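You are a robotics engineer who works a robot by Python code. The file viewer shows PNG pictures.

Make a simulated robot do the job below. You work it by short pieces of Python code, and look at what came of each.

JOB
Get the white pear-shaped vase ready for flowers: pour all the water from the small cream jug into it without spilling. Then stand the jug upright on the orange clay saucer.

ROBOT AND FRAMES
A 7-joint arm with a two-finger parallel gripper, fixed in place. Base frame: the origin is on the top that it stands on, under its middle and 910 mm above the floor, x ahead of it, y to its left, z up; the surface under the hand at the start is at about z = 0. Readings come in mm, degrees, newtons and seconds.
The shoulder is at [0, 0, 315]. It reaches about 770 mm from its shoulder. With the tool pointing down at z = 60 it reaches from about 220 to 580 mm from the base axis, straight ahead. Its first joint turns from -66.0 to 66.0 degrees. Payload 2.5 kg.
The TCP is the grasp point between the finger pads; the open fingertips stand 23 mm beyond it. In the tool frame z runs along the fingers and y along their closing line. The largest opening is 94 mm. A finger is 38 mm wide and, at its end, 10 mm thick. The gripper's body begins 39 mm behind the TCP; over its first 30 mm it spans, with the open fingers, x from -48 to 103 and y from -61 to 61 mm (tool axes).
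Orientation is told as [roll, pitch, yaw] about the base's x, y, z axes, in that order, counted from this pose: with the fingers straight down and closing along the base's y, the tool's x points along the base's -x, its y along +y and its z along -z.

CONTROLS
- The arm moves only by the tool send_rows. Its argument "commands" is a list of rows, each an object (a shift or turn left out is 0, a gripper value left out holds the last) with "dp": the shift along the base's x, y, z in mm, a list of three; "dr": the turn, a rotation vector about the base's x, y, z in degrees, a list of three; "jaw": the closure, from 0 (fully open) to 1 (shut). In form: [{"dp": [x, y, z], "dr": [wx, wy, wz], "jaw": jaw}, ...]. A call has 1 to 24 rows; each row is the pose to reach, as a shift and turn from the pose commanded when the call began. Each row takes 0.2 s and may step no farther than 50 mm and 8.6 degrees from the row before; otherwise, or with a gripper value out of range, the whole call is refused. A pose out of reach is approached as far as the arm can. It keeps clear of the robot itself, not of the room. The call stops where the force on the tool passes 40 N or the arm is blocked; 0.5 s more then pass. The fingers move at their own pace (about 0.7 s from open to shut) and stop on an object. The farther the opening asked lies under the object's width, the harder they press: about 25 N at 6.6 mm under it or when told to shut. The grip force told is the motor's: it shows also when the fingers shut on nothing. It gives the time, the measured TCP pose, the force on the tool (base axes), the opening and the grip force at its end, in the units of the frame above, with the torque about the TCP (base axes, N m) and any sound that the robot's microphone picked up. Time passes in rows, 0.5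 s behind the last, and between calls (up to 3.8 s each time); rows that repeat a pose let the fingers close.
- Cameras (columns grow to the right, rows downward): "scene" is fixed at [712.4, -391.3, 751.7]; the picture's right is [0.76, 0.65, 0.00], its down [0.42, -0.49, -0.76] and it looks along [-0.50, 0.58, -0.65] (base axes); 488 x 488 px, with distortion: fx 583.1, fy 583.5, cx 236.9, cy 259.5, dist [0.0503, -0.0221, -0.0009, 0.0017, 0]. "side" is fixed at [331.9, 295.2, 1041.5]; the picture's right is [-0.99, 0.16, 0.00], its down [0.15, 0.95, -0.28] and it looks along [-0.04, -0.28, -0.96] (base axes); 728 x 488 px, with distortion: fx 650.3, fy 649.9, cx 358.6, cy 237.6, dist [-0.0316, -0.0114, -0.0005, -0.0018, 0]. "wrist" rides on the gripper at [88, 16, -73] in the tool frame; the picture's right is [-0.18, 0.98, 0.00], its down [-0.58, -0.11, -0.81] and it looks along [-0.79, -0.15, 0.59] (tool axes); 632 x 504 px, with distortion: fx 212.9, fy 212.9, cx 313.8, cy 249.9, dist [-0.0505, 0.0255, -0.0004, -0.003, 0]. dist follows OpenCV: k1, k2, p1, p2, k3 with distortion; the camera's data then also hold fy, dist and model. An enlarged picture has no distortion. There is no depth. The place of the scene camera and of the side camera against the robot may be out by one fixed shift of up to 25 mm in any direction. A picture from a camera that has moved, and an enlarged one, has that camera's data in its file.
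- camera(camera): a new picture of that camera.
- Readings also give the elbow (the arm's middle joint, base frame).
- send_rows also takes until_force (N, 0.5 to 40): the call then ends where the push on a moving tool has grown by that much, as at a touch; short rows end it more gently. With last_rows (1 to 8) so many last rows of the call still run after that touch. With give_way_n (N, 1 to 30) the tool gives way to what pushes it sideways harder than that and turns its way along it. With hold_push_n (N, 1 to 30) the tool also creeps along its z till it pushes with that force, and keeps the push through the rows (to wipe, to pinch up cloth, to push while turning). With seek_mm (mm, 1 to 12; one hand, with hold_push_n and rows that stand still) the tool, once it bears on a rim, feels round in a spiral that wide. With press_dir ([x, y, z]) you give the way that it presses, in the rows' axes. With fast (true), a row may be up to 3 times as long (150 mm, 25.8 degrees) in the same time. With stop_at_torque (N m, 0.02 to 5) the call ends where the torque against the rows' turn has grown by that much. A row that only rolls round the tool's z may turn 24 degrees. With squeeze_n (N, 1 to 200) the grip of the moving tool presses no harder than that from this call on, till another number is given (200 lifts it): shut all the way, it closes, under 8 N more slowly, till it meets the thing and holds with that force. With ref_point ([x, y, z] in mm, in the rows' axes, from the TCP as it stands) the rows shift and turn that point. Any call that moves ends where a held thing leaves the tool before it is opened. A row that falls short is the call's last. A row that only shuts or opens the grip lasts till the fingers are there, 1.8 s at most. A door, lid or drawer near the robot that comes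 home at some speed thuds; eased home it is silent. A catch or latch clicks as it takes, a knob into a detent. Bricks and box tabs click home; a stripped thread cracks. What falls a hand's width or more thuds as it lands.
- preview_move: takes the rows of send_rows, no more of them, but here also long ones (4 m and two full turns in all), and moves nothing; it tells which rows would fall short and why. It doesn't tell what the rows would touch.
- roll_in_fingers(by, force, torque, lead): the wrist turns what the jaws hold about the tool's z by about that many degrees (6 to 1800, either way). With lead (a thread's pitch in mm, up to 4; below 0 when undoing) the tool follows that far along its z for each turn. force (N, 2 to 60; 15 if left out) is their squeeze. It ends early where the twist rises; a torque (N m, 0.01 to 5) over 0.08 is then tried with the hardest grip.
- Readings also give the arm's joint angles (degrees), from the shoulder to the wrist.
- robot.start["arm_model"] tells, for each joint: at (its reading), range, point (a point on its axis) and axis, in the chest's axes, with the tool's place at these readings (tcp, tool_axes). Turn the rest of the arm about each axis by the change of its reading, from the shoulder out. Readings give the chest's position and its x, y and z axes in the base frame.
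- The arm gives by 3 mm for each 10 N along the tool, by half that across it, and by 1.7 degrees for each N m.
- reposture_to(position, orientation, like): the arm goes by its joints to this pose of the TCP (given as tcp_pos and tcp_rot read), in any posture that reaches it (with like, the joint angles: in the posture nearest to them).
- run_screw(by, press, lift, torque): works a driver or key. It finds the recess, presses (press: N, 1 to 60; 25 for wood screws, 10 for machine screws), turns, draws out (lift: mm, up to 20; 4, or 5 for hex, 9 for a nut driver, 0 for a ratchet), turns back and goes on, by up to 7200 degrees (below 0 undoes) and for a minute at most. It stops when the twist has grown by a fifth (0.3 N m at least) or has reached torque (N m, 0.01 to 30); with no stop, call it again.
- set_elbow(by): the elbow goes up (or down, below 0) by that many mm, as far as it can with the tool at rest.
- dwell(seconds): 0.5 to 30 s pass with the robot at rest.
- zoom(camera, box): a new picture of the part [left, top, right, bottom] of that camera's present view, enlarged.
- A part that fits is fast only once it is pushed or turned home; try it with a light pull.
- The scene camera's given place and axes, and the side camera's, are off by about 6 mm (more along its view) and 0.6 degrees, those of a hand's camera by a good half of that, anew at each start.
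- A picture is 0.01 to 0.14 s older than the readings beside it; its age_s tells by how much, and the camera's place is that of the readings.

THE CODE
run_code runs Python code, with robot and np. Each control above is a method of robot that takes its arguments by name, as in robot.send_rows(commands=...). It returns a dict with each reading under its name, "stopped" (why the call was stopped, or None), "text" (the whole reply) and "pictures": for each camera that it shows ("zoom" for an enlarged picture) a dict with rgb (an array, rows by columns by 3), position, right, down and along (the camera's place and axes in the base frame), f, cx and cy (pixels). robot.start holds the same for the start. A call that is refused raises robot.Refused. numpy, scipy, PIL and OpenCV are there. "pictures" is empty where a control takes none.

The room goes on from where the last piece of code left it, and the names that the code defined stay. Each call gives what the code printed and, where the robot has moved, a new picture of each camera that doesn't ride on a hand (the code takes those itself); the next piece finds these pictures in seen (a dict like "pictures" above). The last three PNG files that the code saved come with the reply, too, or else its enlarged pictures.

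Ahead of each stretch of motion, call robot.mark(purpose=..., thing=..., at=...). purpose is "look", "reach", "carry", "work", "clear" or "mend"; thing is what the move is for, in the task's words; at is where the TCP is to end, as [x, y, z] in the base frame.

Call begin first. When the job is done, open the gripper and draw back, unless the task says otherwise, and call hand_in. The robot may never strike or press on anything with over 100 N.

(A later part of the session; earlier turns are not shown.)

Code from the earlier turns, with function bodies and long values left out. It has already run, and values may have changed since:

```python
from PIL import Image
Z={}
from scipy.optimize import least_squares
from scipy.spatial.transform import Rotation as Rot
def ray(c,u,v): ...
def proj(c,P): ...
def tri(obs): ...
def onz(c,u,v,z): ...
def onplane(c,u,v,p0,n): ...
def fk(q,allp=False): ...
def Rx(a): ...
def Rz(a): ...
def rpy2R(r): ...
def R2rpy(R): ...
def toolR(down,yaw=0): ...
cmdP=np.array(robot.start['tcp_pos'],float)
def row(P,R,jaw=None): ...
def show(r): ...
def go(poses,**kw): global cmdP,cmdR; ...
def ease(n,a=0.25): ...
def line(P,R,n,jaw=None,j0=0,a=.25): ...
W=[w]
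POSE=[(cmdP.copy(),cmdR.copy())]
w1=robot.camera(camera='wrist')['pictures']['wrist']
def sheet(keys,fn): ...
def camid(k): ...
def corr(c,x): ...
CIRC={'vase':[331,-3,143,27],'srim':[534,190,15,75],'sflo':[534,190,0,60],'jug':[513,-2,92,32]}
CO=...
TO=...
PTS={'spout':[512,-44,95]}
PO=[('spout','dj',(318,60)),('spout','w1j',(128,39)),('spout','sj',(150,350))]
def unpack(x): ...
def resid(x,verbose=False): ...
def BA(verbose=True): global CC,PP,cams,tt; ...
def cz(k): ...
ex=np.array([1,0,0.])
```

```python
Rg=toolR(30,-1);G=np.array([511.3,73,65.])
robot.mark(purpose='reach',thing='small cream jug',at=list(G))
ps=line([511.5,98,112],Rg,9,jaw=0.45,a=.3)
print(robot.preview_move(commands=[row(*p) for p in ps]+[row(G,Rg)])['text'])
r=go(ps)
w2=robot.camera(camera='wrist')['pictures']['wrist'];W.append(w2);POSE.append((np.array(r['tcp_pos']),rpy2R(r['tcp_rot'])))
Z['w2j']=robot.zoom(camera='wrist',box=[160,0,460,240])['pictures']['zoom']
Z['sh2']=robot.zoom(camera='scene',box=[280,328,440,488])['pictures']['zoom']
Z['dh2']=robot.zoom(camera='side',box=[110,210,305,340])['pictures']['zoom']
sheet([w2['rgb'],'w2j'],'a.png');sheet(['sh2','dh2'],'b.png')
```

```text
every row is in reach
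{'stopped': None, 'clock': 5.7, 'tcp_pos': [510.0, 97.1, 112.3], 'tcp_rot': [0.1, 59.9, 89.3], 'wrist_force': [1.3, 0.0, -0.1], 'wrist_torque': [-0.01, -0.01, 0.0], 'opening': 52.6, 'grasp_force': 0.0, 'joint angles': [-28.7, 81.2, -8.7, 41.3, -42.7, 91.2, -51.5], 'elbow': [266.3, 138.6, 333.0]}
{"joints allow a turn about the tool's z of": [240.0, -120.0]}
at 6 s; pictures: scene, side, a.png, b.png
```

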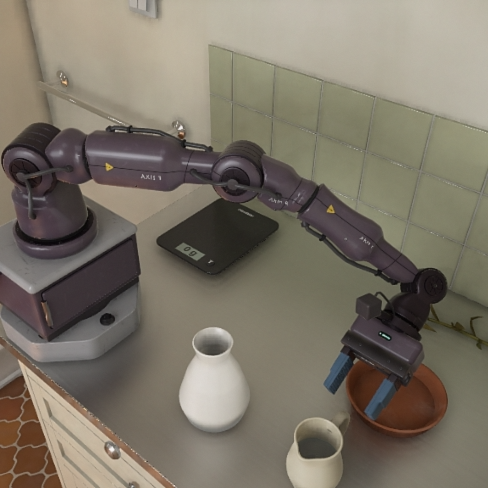

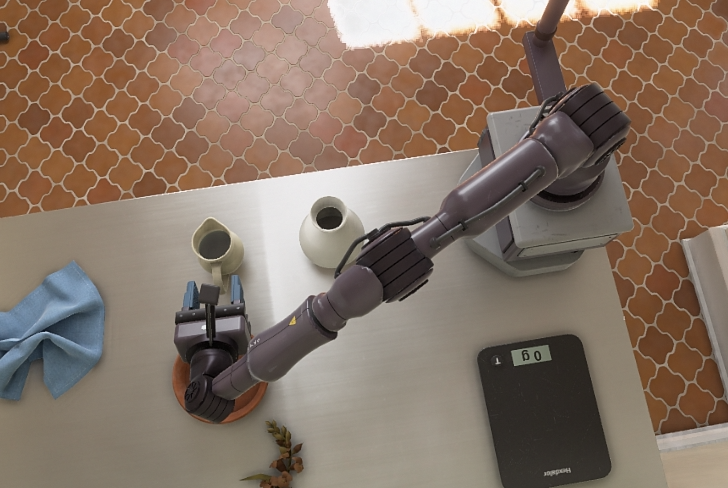

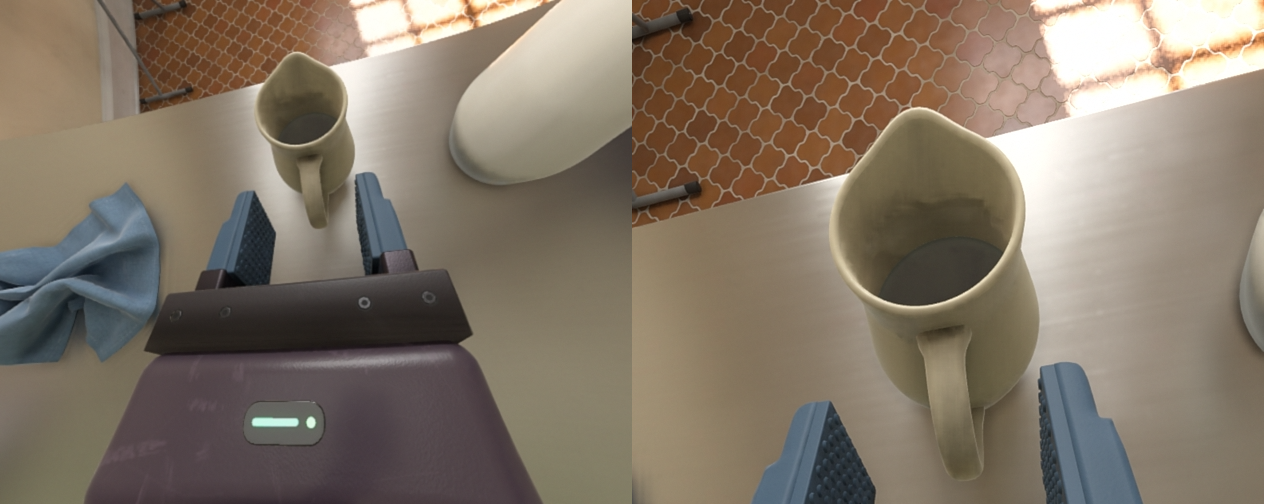

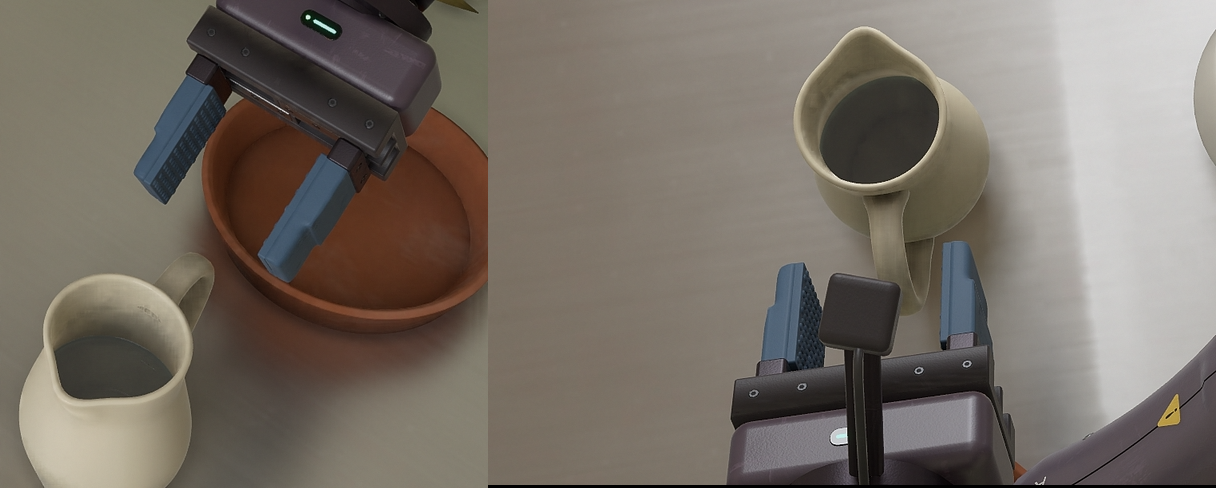

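```python
CO.append(('jug','w2j',[(197,222),(206,262),(235,298),(285,318),(335,307),(375,268),(393,215),(385,170)]))
PO.append(('spout','w2j',(285,108)))
TO+=[('s2',1,'sh2',2,(211,32)),('s1',1,'sh2',2,(246,51.5)),('s1',-1,'sh2',2,(333,103)),('s2',-1,'sh2',2,(370,124.5)),
('s2',-1,'dh2',2,(266,393.5)),('s1',-1,'dh2',2,(314,386.5)),('s1',1,'dh2',2,(431,370.5)),('s2',1,'dh2',2,(479,364))]
PTS['hL']=[519,36,82];PTS['hR']=[500,36,80]
PO+=[('hL','dj',(317,281)),('hL','w1j',(300,333)),('hL','w2j',(285,337)),('hR','dj',(377,276)),('hR','w1j',(358,298)),('hR','w2j',(339,329))]
BA(False)
for uv,z in [((292,365),81),((333,360),81),((297,400),80),((336,397),80),((306,440),70),((343,437),70),((316,470),55),((350,468),55),((332,481),50)]:
    print(uv,onz(cz('w2j'),*uv,z).round(1))
```

```text
[[ 0.46 -7.22  7.34  0.21  0.04 -0.07]
 [ 3.37 13.88 -5.31  0.04 -0.16 -0.19]
 [ 1.71  0.33  3.29 -0.06  0.14  0.15]] [ 18.69  23.19  26.08 -48.09  21.56  39.26]
vase [329.41   7.67 148.64  28.03] [0.59 0.59 0.87 0.19]
srim [529.71 197.7   23.7   74.85] [0.5  0.63 1.27 0.28]
sflo [529.77 197.59   5.32  60.25] [0.53 0.65 1.46 0.31]
jug [509.85   7.54  98.51  30.97] [0.44 0.73 0.89 0.22]
{'spout': array([509.25, -31.84,  98.52]), 'hL': array([519.13,  35.37,  81.84]), 'hR': array([500.34,  36.07,  80.34])}
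(292, 365) [518.8  45.1  81. ]
(333, 360) [504.6  46.   81. ]
(297, 400) [518.6  57.3  80. ]
(336, 397) [505.2  58.6  80. ]
(306, 440) [518.6  68.6  70. ]
(343, 437) [505.1  69.6  70. ]
(316, 470) [518.3  76.4  55. ]
(350, 468) [505.   77.5  55. ]
(332, 481) [513.1  80.6  50. ]
at 6 s; pictures: none, as the robot has not moved
```

```python
Rg=toolR(30,-1.4)
r=go(line([512.5,74.3,64],Rg,6,jaw=0.68,j0=.45,a=.35))
w3=robot.camera(camera='wrist')['pictures']['wrist'];W.append(w3);POSE.append((np.array(r['tcp_pos']),rpy2R(r['tcp_rot'])))
Z['w3j']=robot.zoom(camera='wrist',box=[140,0,480,270])['pictures']['zoom']
Z['sh3']=robot.zoom(camera='scene',box=[280,348,420,488])['pictures']['zoom']
Z['dh3']=robot.zoom(camera='side',box=[130,210,305,327])['pictures']['zoom']
sheet([w3['rgb'],'w3j'],'a.png');sheet(['sh3','dh3'],'b.png')
```

```text
{'stopped': None, 'clock': 7.2, 'tcp_pos': [513.1, 73.7, 63.8], 'tcp_rot': [0.1, 60.0, 88.9], 'wrist_force': [0.1, 0.7, 0.4], 'wrist_torque': [-0.03, -0.03, -0.02], 'opening': 30.9, 'grasp_force': 0.0, 'joint angles': [-26.4, 87.7, -9.2, 38.0, -42.9, 87.8, -50.0], 'elbow': [272.9, 131.0, 297.8]}
{"joints allow a turn about the tool's z of": [230.0, -120.0]}
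at 7 s; pictures: scene, side, a.png, b.png
```

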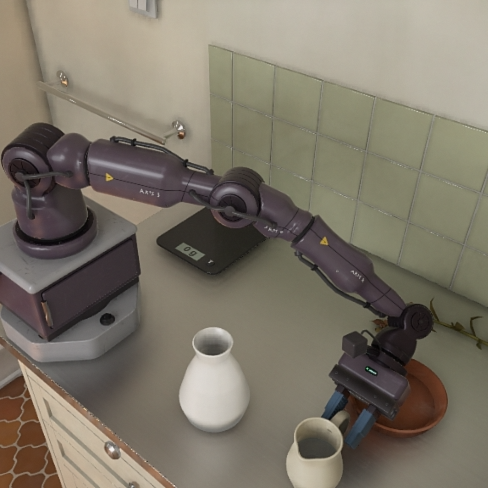

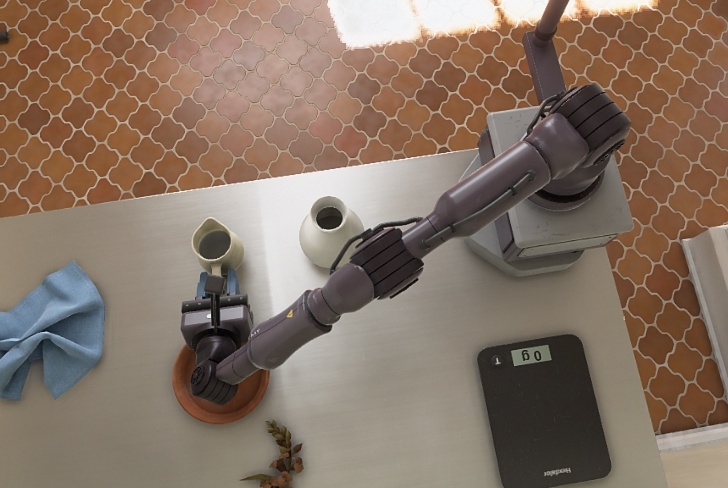

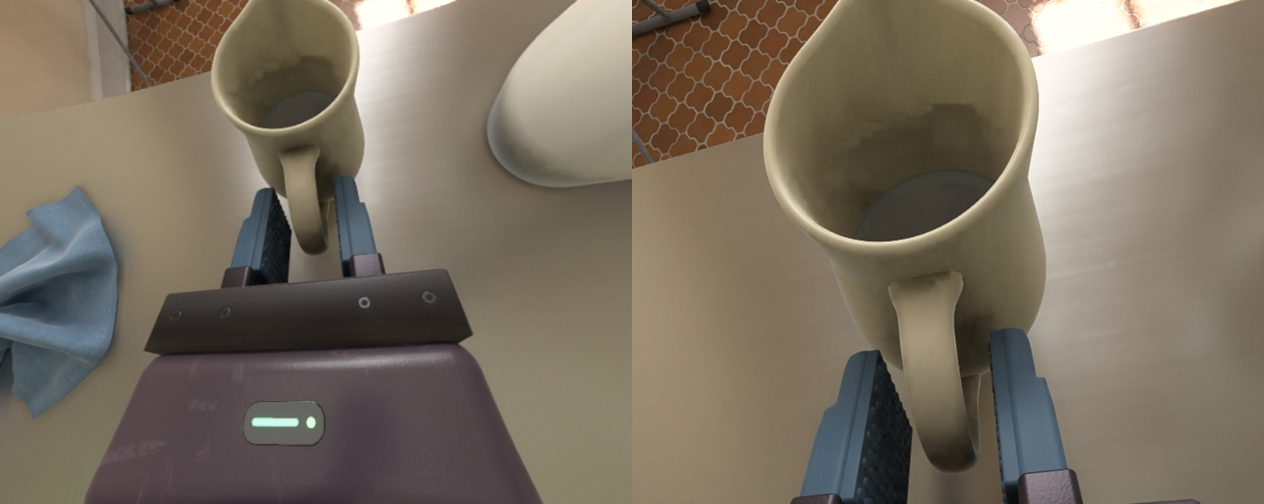

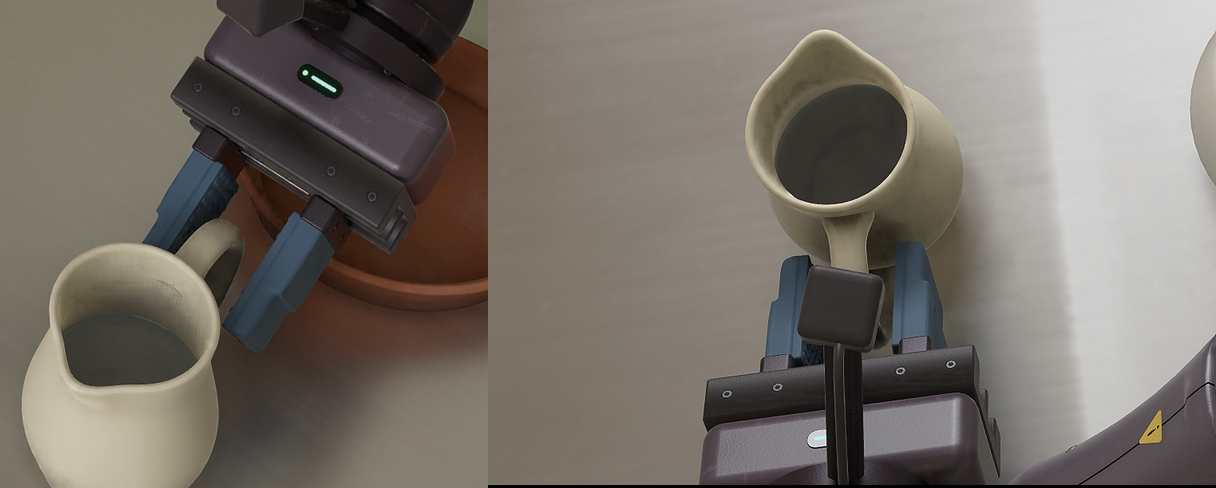

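```python
CO.append(('jug','w3j',[(132,145),(145,195),(185,238),(245,259),(310,247),(365,205),(398,150),(407,100),(395,50)]))
PO+=[('hL','w3j',(257,286)),('hR','w3j',(330,273))]
TO+=[('s2',1,'sh3',3,(197.5,88.5)),('s1',1,'sh3',3,(236,111)),('s1',-1,'sh3',3,(331,171)),('s2',-1,'sh3',3,(372,197)),
('s2',-1,'dh3',3,(239,395)),('s1',-1,'dh3',3,(290,387)),('s1',1,'dh3',3,(412.5,371)),('s2',1,'dh3',3,(463,364.5))]
BA(False)
for uv,z in [((266,330),82),((321,323),82),((273,380),80),((326,375),80),((286,430),70),((336,428),70)]:
    p=onz(cz('w3j'),*uv,z);print(uv,p.round(1),(POSE[3][1].T@(p-POSE[3][0])).round(1))
F0=r
P=cmdP+[-1.2,-0.5,0]
r=go([(P,Rg,.78),(P,Rg,.85),(P,Rg,1),(P,Rg,1)])
w4=robot.camera(camera='wrist')['pictures']['wrist'];W.append(w4);POSE.append((np.array(r['tcp_pos']),rpy2R(r['tcp_rot'])))
Z['w4j']=robot.zoom(camera='wrist',box=[140,0,480,270])['pictures']['zoom']
Z['sh4']=robot.zoom(camera='scene',box=[280,348,420,488])['pictures']['zoom']
Z['dh4']=robot.zoom(camera='side',box=[130,210,305,327])['pictures']['zoom']
sheet([w4['rgb'],'w4j'],'a.png');sheet(['sh4','dh4'],'b.png')
```

```text
[[ 2.26 -6.46  6.7   0.25 -0.06 -0.12]
 [ 4.67 14.55 -5.44  0.1  -0.28 -0.34]
 [ 1.66  0.6   3.42 -0.04  0.16  0.04]] [ 18.68  23.02  25.57 -48.13  21.57  39.34]
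vase [330.07   7.41 148.9   28.04] [0.53 0.56 0.82 0.19]
srim [529.88 197.9   23.79  74.87] [0.44 0.61 1.16 0.27]
sflo [529.94 197.83   5.44  60.26] [0.46 0.62 1.32 0.3 ]
jug [510.49   7.73  98.57  31.  ] [0.37 0.68 0.82 0.21]
{'spout': array([509.84, -31.67,  98.44]), 'hL': array([519.41,  36.14,  83.68]), 'hR': array([500.8 ,  36.85,  82.81])}
(266, 330) [519.5  46.3  82. ] [29.4 -7.  14.5]
(321, 323) [505.3  47.1  82. ] [29.1  7.3 14.1]
(273, 380) [519.5  58.9  80. ] [21.3 -6.7  4.6]
(326, 375) [505.8  59.9  80. ] [21.   7.1  4. ]
(286, 430) [519.8  70.2  70. ] [ 7.1 -6.7 -0.2]
(336, 428) [505.8  71.7  70. ] [ 6.5  7.3 -1.2]
{'stopped': None, 'clock': 8.5, 'tcp_pos': [510.8, 74.7, 64.1], 'tcp_rot': [0.0, 60.0, 88.9], 'wrist_force': [0.5, 0.8, 0.0], 'wrist_torque': [0.04, -0.03, 0.03], 'opening': 12.3, 'grasp_force': 25.0, 'joint angles': [-26.5, 87.2, -9.2, 39.1, -42.9, 87.4, -49.6], 'elbow': [272.7, 130.7, 301.9]}
{'mean force': [0.19, 0.12, -0.05], "joints allow a turn about the tool's z of": [230.0, -120.0]}
at 9 s; pictures: scene, side, a.png, b.png
```

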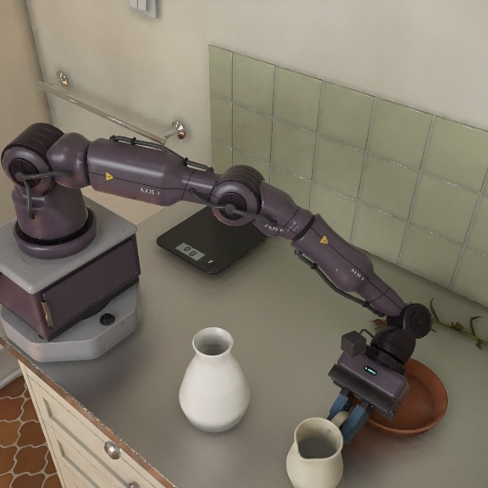

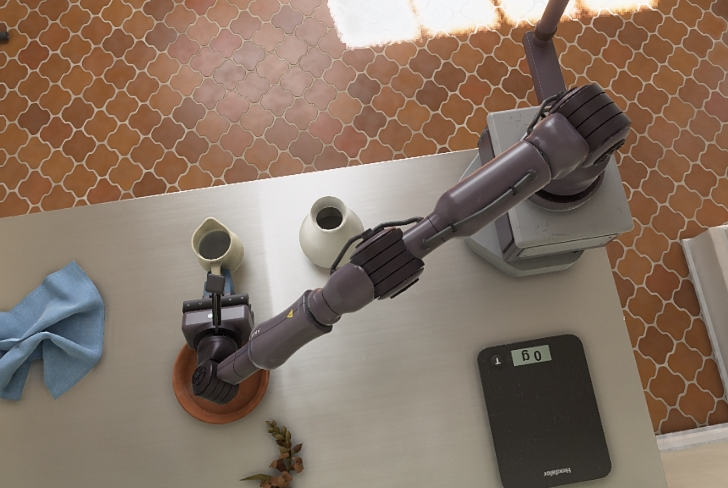

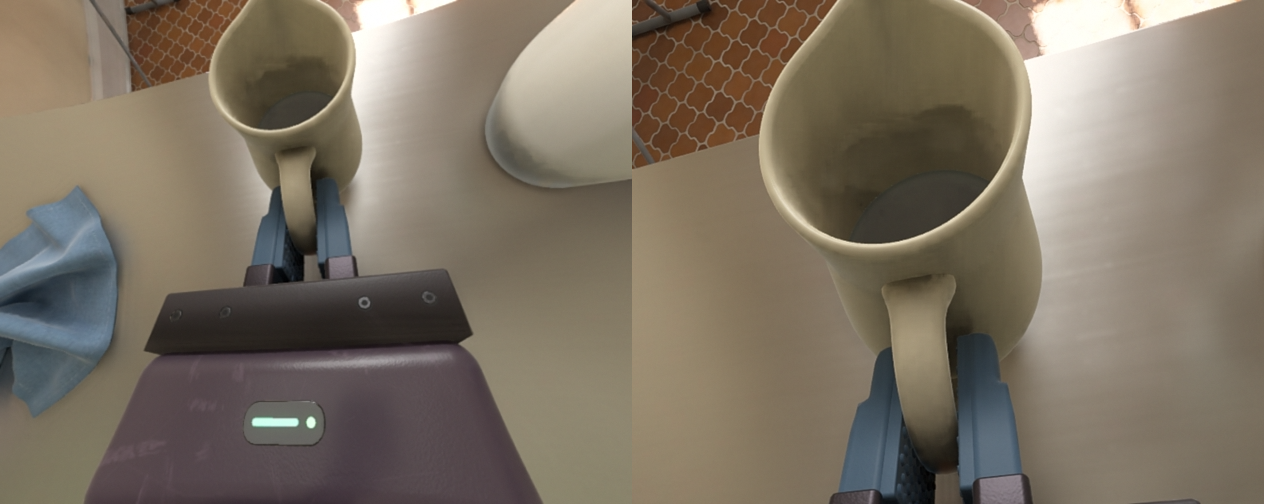

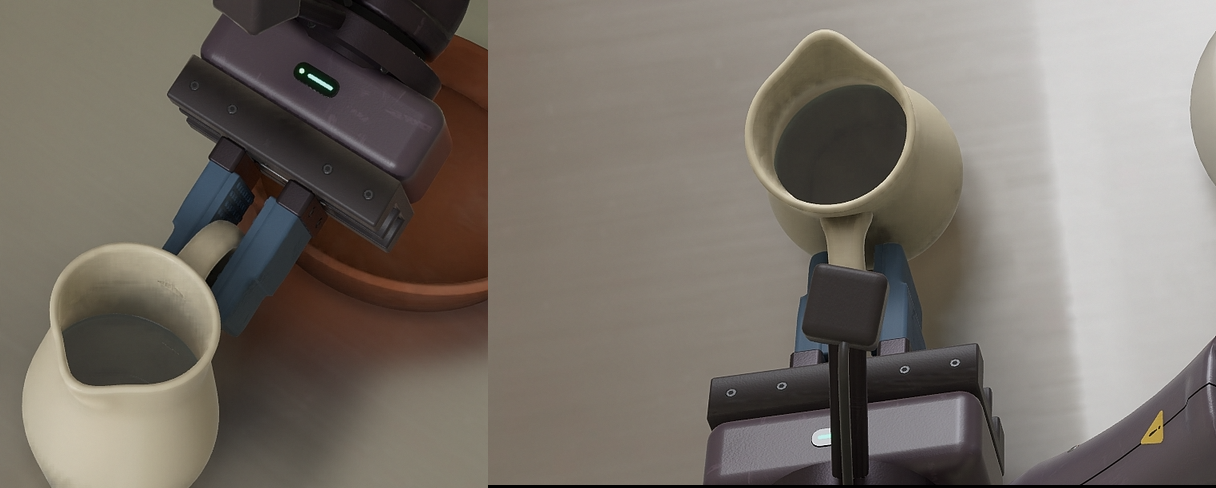

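```python
GP,GR=POSE[4]
robot.mark(purpose='carry',thing='small cream jug',at=[330,120,200])
r=go(line(cmdP+[0,0,22],Rg,4,a=.4))
w5=robot.camera(camera='wrist')['pictures']['wrist'];W.append(w5);POSE.append((np.array(r['tcp_pos']),rpy2R(r['tcp_rot'])))
Z['w5j']=robot.zoom(camera='wrist',box=[140,0,480,270])['pictures']['zoom']
Z['sh5']=robot.zoom(camera='scene',box=[280,348,420,488])['pictures']['zoom']
Z['dh5']=robot.zoom(camera='side',box=[130,205,305,322])['pictures']['zoom']
sheet(['w4j','w5j'],'a.png');sheet(['sh5','dh5'],'b.png')
```

```text
{'stopped': None, 'clock': 9.7, 'tcp_pos': [509.8, 73.7, 87.0], 'tcp_rot': [0.1, 59.7, 88.9], 'wrist_force': [-1.2, 0.1, -3.3], 'wrist_torque': [0.21, 0.0, -0.03], 'opening': 12.3, 'grasp_force': 25.0, 'joint angles': [-26.8, 82.9, -9.3, 43.2, -42.9, 87.2, -50.0], 'elbow': [270.9, 133.5, 324.8]}
{"joints allow a turn about the tool's z of": [240.0, -120.0]}
at 10 s; pictures: scene, side, a.png, b.png
```

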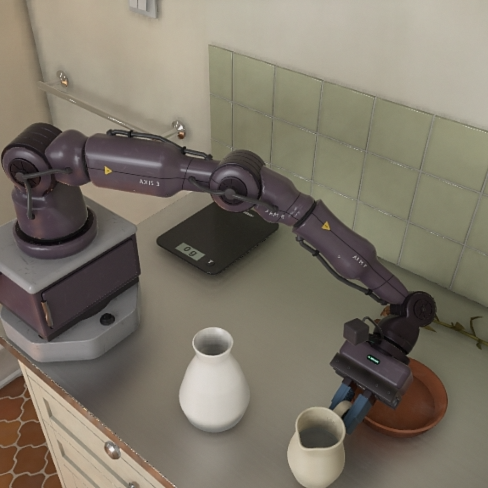

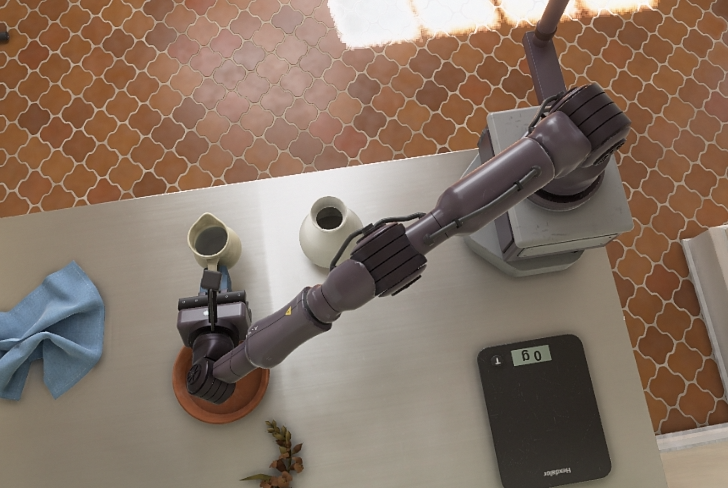

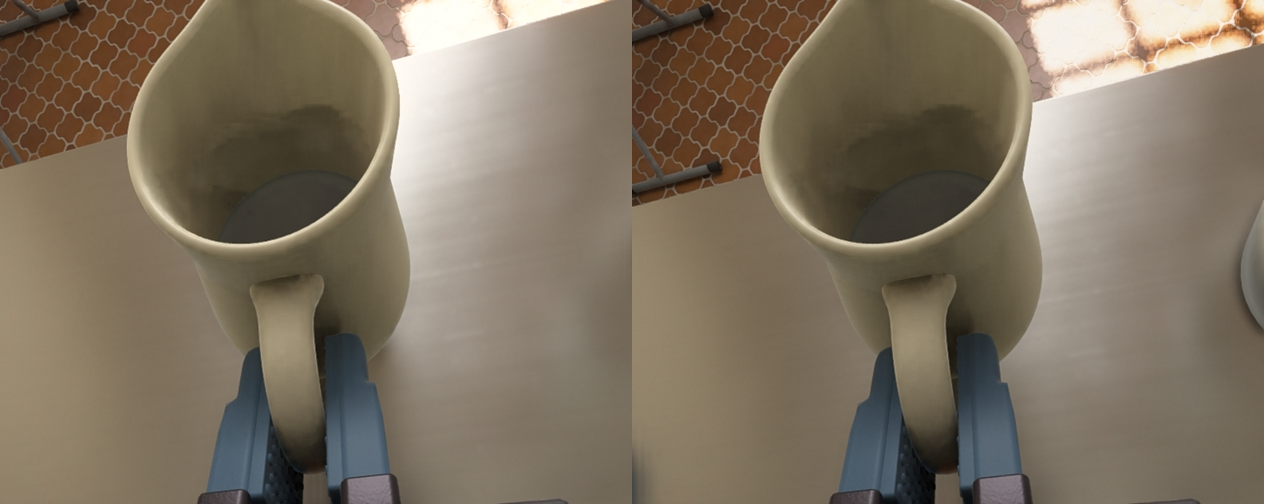

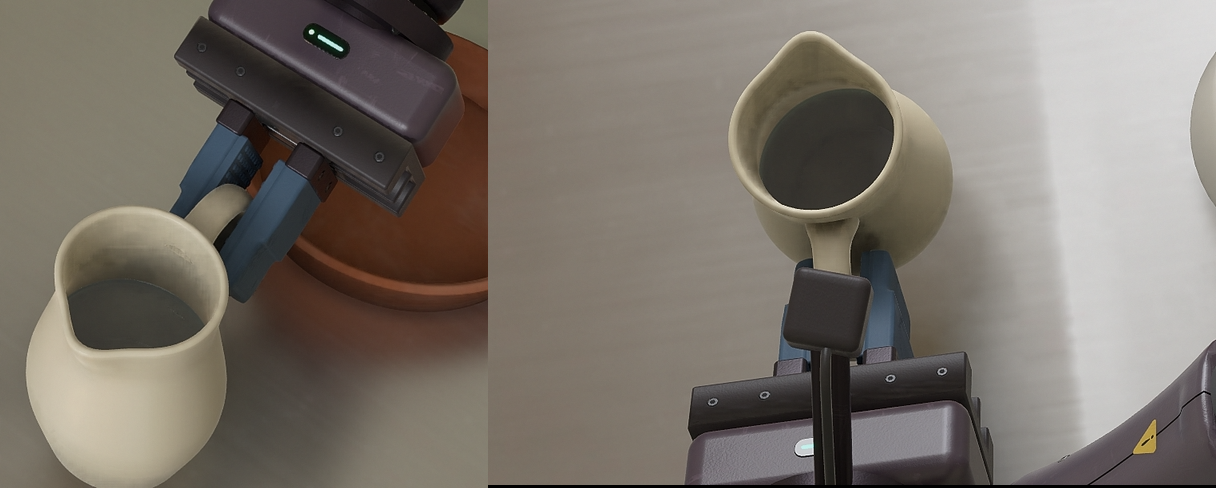

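```python
JC=CC['jug'][:2].copy();VC=CC['vase'].copy()
def injug(k,pi=None):
    c=cz(k)
    if pi is None: return c
    P,R=POSE[pi];M=GR@R.T;d=dict(c)
    d['position']=GP+M@(c['position']-P)
    for a in ['right','down','along']: d[a]=M@c[a]
    return d
def env(c,uvs,ctr,zs):
    uvs=np.array(uvs,float);pts=np.vstack([np.linspace(uvs[i],uvs[i+1],6) for i in range(len(uvs)-1)])
    return np.array([min(np.linalg.norm(onz(c,u,v,z)[:2]-ctr) for u,v in pts) for z in zs])
zs=np.arange(0,101,5.);print(zs)
np.set_printoptions(precision=1)
print(env(injug('sj'),[(117,264),(100,294),(86,325),(79,365),(82,410),(95,447),(120,485)],JC,zs))
print(env(injug('sj'),[(343,315),(350,355),(353,400),(345,440),(325,468),(305,486)],JC,zs))
print(env(injug('sh5',5),[(54,290),(38,320),(28,350),(27,385),(35,420),(52,455),(72,476),(100,487)],JC,zs))
print(env(injug('sh5',5),[(220,325),(225,360),(226,395),(216,430),(195,455),(170,477),(140,487)],JC,zs))
print(env(injug('w1j'),[(320,113),(360,123),(400,142),(440,178),(465,220),(478,260),(483,295),(475,330),(455,356)],JC,zs))
print(env(injug('w3j'),[(398,177),(407,215),(414,260),(411,300),(400,332)],JC,zs))
print(env(injug('w3j'),[(197,250),(207,280),(220,315),(238,348)],JC,zs))
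zv=np.arange(0,151,10.);print(zv)
print(env(cz('sv'),[(153,100),(166,140),(135,185),(112,245),(98,300),(103,345),(125,390),(145,418),(190,447),(240,455)],VC[:2],zv))
print(env(cz('sv'),[(317,100),(306,135),(340,180),(368,240),(385,295),(382,340),(365,385),(345,415),(300,445),(240,455)],VC[:2],zv))
for z in [125,130,135,149]:
    print(z,[round(float(np.linalg.norm(onz(cz('dv'),*uv,z)[:2]-VC[:2])),1) for uv in [(267,180),(290,130),(343,108),(395,125),(419,170)]],[round(float(np.linalg.norm(onz(cz('dv'),*uv,z)[:2]-VC[:2])),1) for uv in [(234,148),(338,47),(443,145),(335,247)]])
```

```text
[  0.   5.  10.  15.  20.  25.  30.  35.  40.  45.  50.  55.  60.  65.  70.  75.  80.  85.  90.  95. 100.]
[27.9 29.6 31.4 33.2 35.  36.4 37.  37.4 37.2 36.5 35.6 34.5 33.4 32.3 31.3 30.6 30.3 30.3 30.7 31.4 32.4]
[29.5 30.  30.8 31.8 33.  34.4 36.  37.1 36.5 35.8 34.9 33.8 32.8 31.7 30.8 30.2 30.  30.1 30.6 31.3 32.5]
[25.9 28.6 30.3 31.8 33.1 34.  34.9 35.2 35.4 35.  34.4 33.5 32.4 31.3 30.2 29.3 28.7 28.4 28.6 29.2 30.1]
[26.1 28.4 30.8 33.1 34.8 36.4 37.7 38.7 38.6 37.9 37.3 36.3 35.4 34.4 33.4 32.5 32.  31.8 32.  32.5 33.3]
[26.8 28.9 31.  33.  34.5 36.  36.9 37.4 37.5 36.7 35.7 34.5 33.2 31.9 31.  30.4 30.2 30.3 30.8 31.7 33. ]
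[34.  34.2 34.5 35.  35.4 35.9 36.4 36.6 36.4 36.1 35.2 34.4 33.5 32.4 31.2 30.1 29.5 29.5 30.2 31.5 33.4]
[44.8 43.3 42.  40.9 39.9 39.2 38.5 37.8 37.2 36.5 35.6 34.4 33.3 32.1 30.9 29.7 28.8 28.7 29.2 30.5 32.3]
[  0.  10.  20.  30.  40.  50.  60.  70.  80.  90. 100. 110. 120. 130. 140. 150.]
[42.6 48.3 50.7 52.6 51.6 49.4 46.9 44.  41.  37.1 32.6 28.  24.7 24.3 25.9 27.5]
[42.3 48.9 51.4 52.4 50.7 48.7 46.1 43.1 40.2 36.3 32.1 27.7 24.6 24.4 26.4 28.5]
125 [19.4, 18.9, 19.0, 19.6, 19.8] [29.2, 35.8, 27.3, 18.7]
130 [19.1, 17.5, 17.3, 18.6, 19.9] [28.4, 34.0, 27.0, 20.2]
135 [19.0, 16.2, 15.5, 17.6, 20.0] [27.6, 32.1, 26.7, 21.7]
149 [19.5, 13.0, 10.7, 15.5, 21.2] [26.1, 27.0, 26.4, 26.0]
at 10 s; pictures: none, as the robot has not moved
```

```python
from scipy.spatial import cKDTree
jz=[0,10,20,30,37,50,60,70,80,85,90,96,99.5];jr=[26.5,31,34.5,37,37.5,35.7,33.4,31,29.3,29,29.7,31.2,30.5]
def jugr(z,ph): return np.interp(z,jz,jr)+8.7*np.clip((z-76)/21,0,1)**1.5*np.exp(-(ph/0.36)**2)
zz,ph=np.meshgrid(np.linspace(0,99.5,80),np.linspace(-np.pi,np.pi,145));rr=jugr(zz,ph)
JP=np.stack([JC[0]+rr*np.sin(ph),JC[1]-rr*np.cos(ph),zz],-1).reshape(-1,3)
JT=(JP-GP)@GR; sp_t=GR.T@(PP['spout']-GP); base_t=GR.T@(np.r_[JC,0]-GP);print(sp_t,base_t)
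vz=np.linspace(0,149,300);vr=np.interp(vz,[0,10,30,50,80,110,124,149],[42,48.5,52.5,49,41,28,23,28.2])
vt=cKDTree(np.vstack([np.c_[vr,vz],np.c_[np.linspace(19.4,26,40),np.linspace(124,149,40)],[[27,149]]]))
def clear(P,R):
    Q=JT@R.T+P;q=np.c_[np.linalg.norm(Q[:,:2]-VC[:2],axis=1),Q[:,2]];return vt.query(q)[0].min()
g=np.mgrid[-40:40:1.,-42:42:1.,4.5:99:1.].reshape(3,-1).T
ins=g[np.hypot(g[:,0],g[:,1])<jugr(g[:,2],np.arctan2(g[:,0],-g[:,1]))-3.3]
print('V',[(z,(ins[:,2]<z).sum()/1000) for z in [45,50,55,60]])
def cap(th):
    t=np.radians(th);h=(ins[:,1]+37)*np.sin(t)+(ins[:,2]-98.5)*np.cos(t);return (h<0).sum()/1000
print([(th,cap(th)) for th in range(35,111,5)])
def pourpose(th,s,h,dx=0):
    R=Rz(-1.4)@Rx(th)@toolR(30);return np.array([VC[0]+dx,VC[1]+s,149+h])-R@sp_t,R
for th in [35,40,45,50,55,60,70,80,90,100,110,120,125]:
    print(th,[[round(float(clear(*pourpose(th,s,h))),1) for h in [4,8,12,16]] for s in [4,8,12]])
```

```text
[82.9 -1.1 74.9] [-22.  -1.  90.]
V [(45, np.float64(127.293)), (50, np.float64(144.126)), (55, np.float64(160.047)), (60, np.float64(174.832))]
[(35, np.float64(204.89)), (40, np.float64(189.913)), (45, np.float64(172.403)), (50, np.float64(148.615)), (55, np.float64(123.06)), (60, np.float64(94.867)), (65, np.float64(68.056)), (70, np.float64(44.506)), (75, np.float64(24.558)), (80, np.float64(9.297)), (85, np.float64(0.807)), (90, np.float64(0.0)), (95, np.float64(0.0)), (100, np.float64(0.0)), (105, np.float64(0.0)), (110, np.float64(0.0))]
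35 [[0.0, 0.0, 0.0, 0.1], [0.0, 0.1, 0.2, 1.7], [0.1, 0.5, 3.1, 5.3]]
40 [[0.1, 0.1, 0.0, 0.3], [0.1, 0.2, 1.7, 3.7], [0.1, 1.7, 4.8, 7.2]]
45 [[0.0, 0.1, 0.4, 2.5], [0.1, 1.0, 3.6, 5.8], [0.1, 3.2, 6.5, 9.1]]
50 [[0.1, 0.3, 2.4, 4.9], [0.0, 2.7, 5.4, 8.0], [1.2, 4.8, 8.3, 11.1]]
55 [[0.1, 1.8, 4.6, 7.3], [1.2, 4.5, 7.4, 10.3], [2.6, 6.3, 10.0, 13.1]]
60 [[0.7, 3.8, 6.9, 9.8], [2.8, 6.3, 9.4, 12.5], [4.0, 7.9, 11.8, 15.0]]
70 [[4.6, 8.0, 11.5, 14.8], [6.4, 10.0, 13.5, 17.0], [6.6, 10.5, 14.4, 18.3]]
80 [[8.7, 12.5, 16.2, 19.8], [9.9, 13.8, 17.6, 21.3], [8.7, 12.4, 15.9, 19.4]]
90 [[12.9, 16.9, 20.8, 24.7], [12.7, 16.1, 19.3, 22.4], [10.5, 13.6, 16.7, 19.9]]
100 [[17.2, 19.9, 22.5, 25.3], [14.8, 17.5, 20.0, 22.8], [11.8, 14.4, 17.2, 20.3]]
110 [[17.6, 20.2, 22.8, 25.6], [16.0, 18.1, 20.5, 23.2], [12.7, 14.8, 17.5, 20.5]]
120 [[17.0, 19.9, 22.8, 25.7], [16.6, 18.5, 20.8, 23.4], [13.1, 15.2, 17.7, 20.7]]
125 [[16.5, 19.5, 22.5, 25.5], [16.7, 18.7, 20.9, 23.5], [13.3, 15.3, 17.9, 20.9]]
at 10 s; pictures: none, as the robot has not moved
```

```python
P1,R1=pourpose(35,18,21);P0=cmdP.copy()
c1=P0+[-10,20,75];c2=P1+[45,30,0]
ps=[]
for s in ease(18,.35):
    P=(1-s)**3*P0+3*s*(1-s)**2*c1+3*s*s*(1-s)*c2+s**3*P1
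    u=np.clip((s-.3)/.7,0,1);th=35*u**1.5
    ps.append((P,Rz(-1.4)@Rx(th)@toolR(30)))
cl=[round(float(clear(*p))) for p in ps];print(P1,cl)
pv=robot.preview_move(commands=[row(*p) for p in ps]+[row(*pourpose(t,6,6)) for t in [60,80,100,122]])['text'];print(pv)
assert min(cl)>8 and 'every row' in pv
robot.mark(purpose='carry',thing='small cream jug',at=[float(x) for x in P1])
r=go(ps)
def look(tag,r):
    POSE.append((np.array(r['tcp_pos']),rpy2R(r['tcp_rot'])))
    Z['w'+tag]=robot.zoom(camera='wrist',box=[140,0,480,270])['pictures']['zoom']
    Z['s'+tag]=robot.zoom(camera='scene',box=[175,265,285,375])['pictures']['zoom']
    Z['d'+tag]=robot.zoom(camera='side',box=[265,188,400,278])['pictures']['zoom']
    P,R=POSE[-1];sp=P+R@sp_t;print('spout rel vase',sp-np.r_[VC[:2],149],'clear',clear(P,R),'pred',proj(cz('s'+tag),sp),proj(cz('d'+tag),sp))
    sheet(['w5j','w'+tag],'a.png');sheet(['s'+tag,'d'+tag],'b.png')
look('p0',r)
```

```text
[331.6 132.2 202.9] [94, 94, 93, 91, 88, 81, 72, 63, 51, 38, 29, 23, 20, 18, 16, 15, 13, 13]
every row is in reach
{'stopped': None, 'clock': 13.5, 'tcp_pos': [330.0, 133.1, 202.7], 'tcp_rot': [0.0, 25.0, 88.7], 'wrist_force': [-1.0, 0.2, -3.5], 'wrist_torque': [0.16, 0.01, -0.01], 'opening': 12.3, 'grasp_force': 25.1, 'joint angles': [-29.6, 29.3, 2.6, 109.0, -25.8, 58.9, -39.8], 'elbow': [149.4, 84.2, 562.5]}
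{"joints allow a turn about the tool's z of": [230.0, -160.0]}
spout rel vase [-1.4 18.9 20.8] clear 13.540139054500585 pred [[202.8 259.1]] [[353.8 179.6]]
at 14 s; pictures: scene, side, a.png, b.png
```

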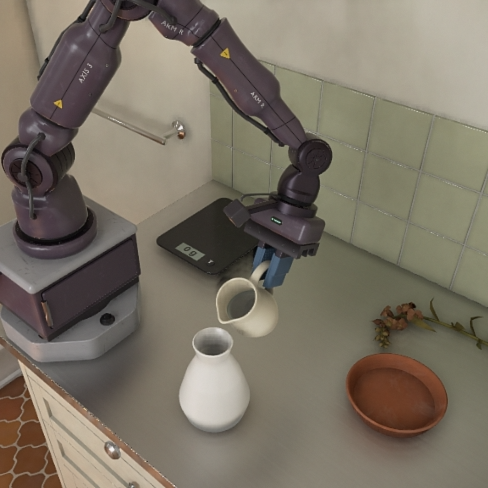

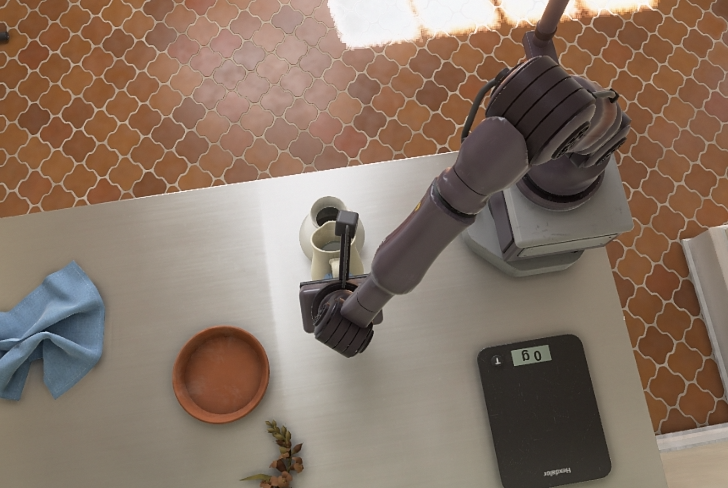

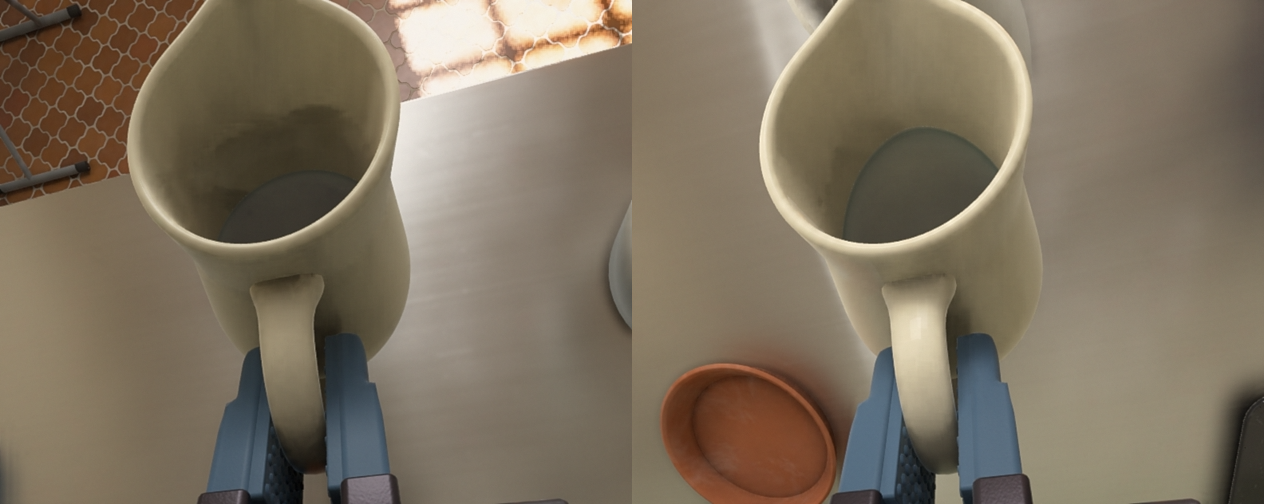

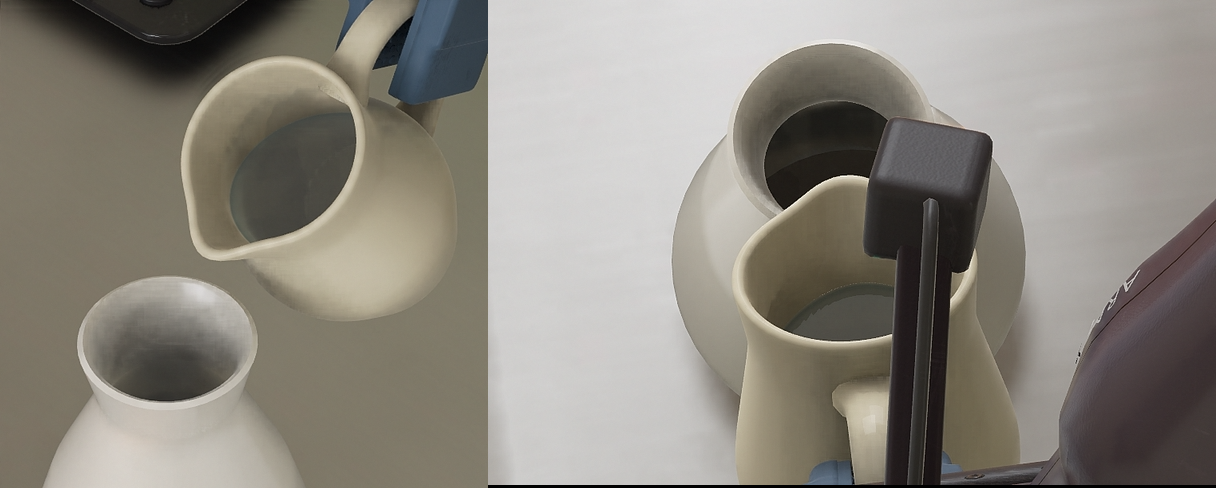

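```python
from scipy.interpolate import PchipInterpolator as PC
TH=[35,40,45,50,55,60,70,80,90,100,125]
fs=PC(TH,[18,13,10,8,7.5,7,6,6,5.5,5,4]);fh=PC(TH,[21,17.5,15,13,11,9.5,6.5,4.5,3.5,3,3])
def pp(th): return pourpose(th,float(fs(th)),float(fh(th)),dx=float(np.interp(th,[35,45],[0,1.8])))
robot.mark(purpose='work',thing='pour the water from the small cream jug into the white pear-shaped vase',at=[float(x) for x in pp(120)[0]])
steps=np.r_[1.2,2,2.2,2.2,2,1.8,1.5,1.3,1.1,1,np.full(14,.75)]
ths=35+np.cumsum(steps);print(ths[-1],min(clear(*pp(t)) for t in ths))
r=go([pp(t) for t in ths]);thc=ths[-1]
look('p1',r);print(r['text'])
```

```text
61.800000000000004 6.158561019887095
{'stopped': None, 'clock': 18.6, 'tcp_pos': [331.5, 94.3, 236.5], 'tcp_rot': [-0.2, -1.6, 88.7], 'wrist_force': [-0.7, -0.6, -3.9], 'wrist_torque': [0.06, 0.02, -0.01], 'opening': 12.3, 'grasp_force': 25.1, 'joint angles': [-7.1, 16.2, 9.0, 118.0, -1.3, 45.3, -72.0], 'elbow': [107.1, 17.2, 595.6]}
{"joints allow a turn about the tool's z of": [270.0, -150.0]}
spout rel vase [ 0.9  6.1 10.3] clear 7.534676371113716 pred [[181.5 309.2]] [[340.1 147.8]]
clock: 18.6
tcp_pos: [331.5, 94.3, 236.5]
tcp_rot: [-0.2, -1.6, 88.7]
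wrist_force: [-0.7, -0.6, -3.9]
wrist_torque: [0.06, 0.02, -0.01]
opening: 12.3
grasp_force: 25.1
joint angles: [-7.1, 16.2, 9.0, 118.0, -1.3, 45.3, -72.0]
elbow: [107.1, 17.2, 595.6]
joints allow a turn about the tool's z of: [270.0, -150.0]
chest position: [0.3, 0.3, 315.6]
chest axes: [[1.0, 0.0, 0.0], [0.0, 1.0, 0.0], [0.0, 0.0, 1.0]]
at 19 s; pictures: scene, side, a.png, b.png
```

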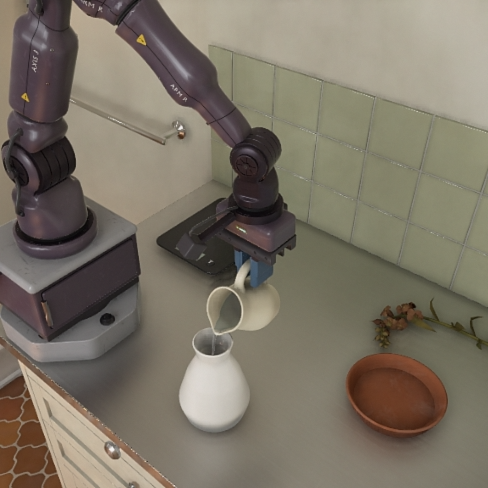

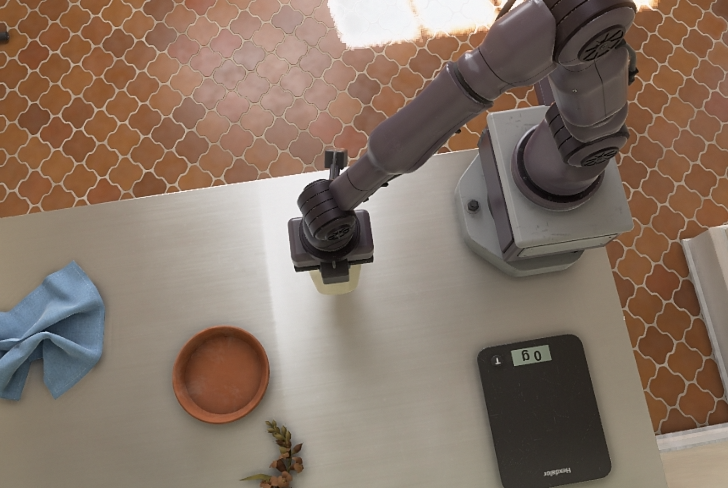

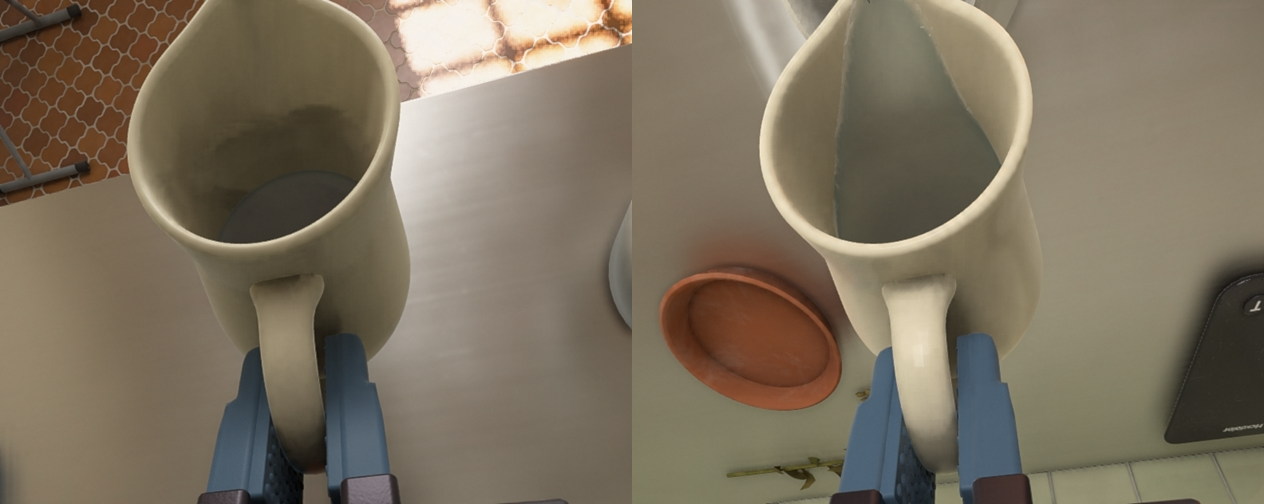

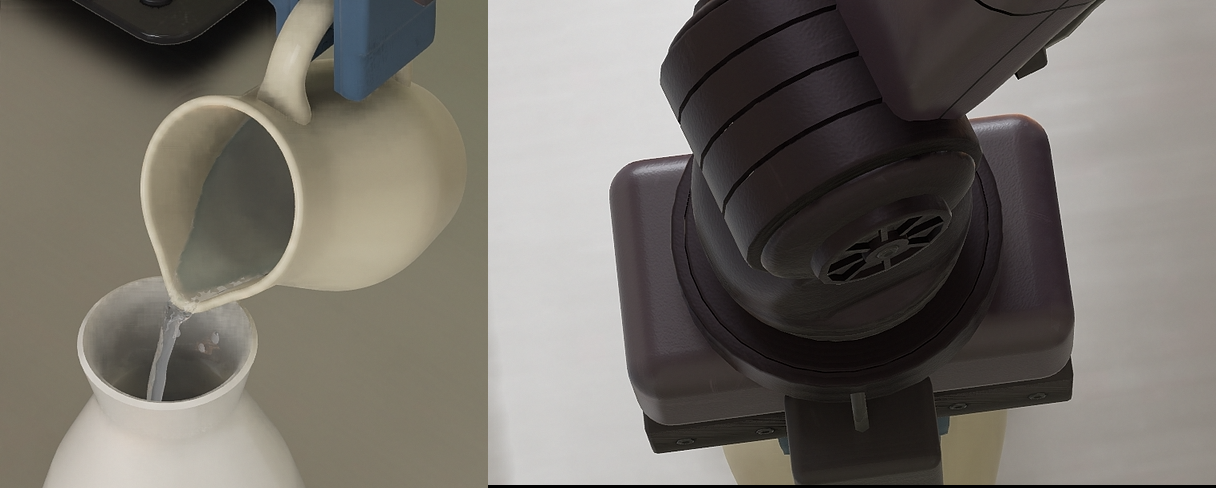

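```python
ths=thc+np.cumsum(np.full(24,.7));r=go([pp(t) for t in ths]);thc=ths[-1]
assert not r['stopped']
look('p2',r)
ths=thc+np.cumsum(np.linspace(.7,1.0,24));r=go([pp(t) for t in ths]);thc=ths[-1]
look('p3',r);print(thc)
sheet(['wp2','wp3'],'a.png');sheet(['sp2','sp3'],'b.png')
```

```text
{'stopped': None, 'clock': 27.9, 'tcp_pos': [331.2, 68.0, 252.7], 'tcp_rot': [0.2, -18.6, 88.7], 'wrist_force': [0.3, 0.4, -2.7], 'wrist_torque': [0.0, -0.03, 0.0], 'opening': 12.3, 'grasp_force': 25.1, 'joint angles': [8.5, 13.4, 12.2, 120.4, 21.6, 47.2, -100.3], 'elbow': [100.4, -8.9, 599.6]}
{"joints allow a turn about the tool's z of": [280.0, -150.0]}
spout rel vase [0.7 5.9 6.2] clear 10.875644277444032 pred [[180.8 318.1]] [[341.6 151.8]]
{'stopped': None, 'clock': 34.4, 'tcp_pos': [330.9, 30.9, 264.0], 'tcp_rot': [-0.1, -38.9, 88.8], 'wrist_force': [-0.2, -0.3, -2.8], 'wrist_torque': [-0.1, -0.03, 0.01], 'opening': 12.3, 'grasp_force': 25.1, 'joint angles': [23.9, 16.7, 12.0, 120.0, 41.2, 59.5, -127.5], 'elbow': [106.0, -38.8, 595.7]}
{"joints allow a turn about the tool's z of": [310.0, -50.0]}
spout rel vase [1.7 6.  4.6] clear 15.721177363727582 pred [[183.5 323. ]] [[338.3 154.6]]
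99.0
at 35 s; pictures: scene, side, a.png, b.png
```

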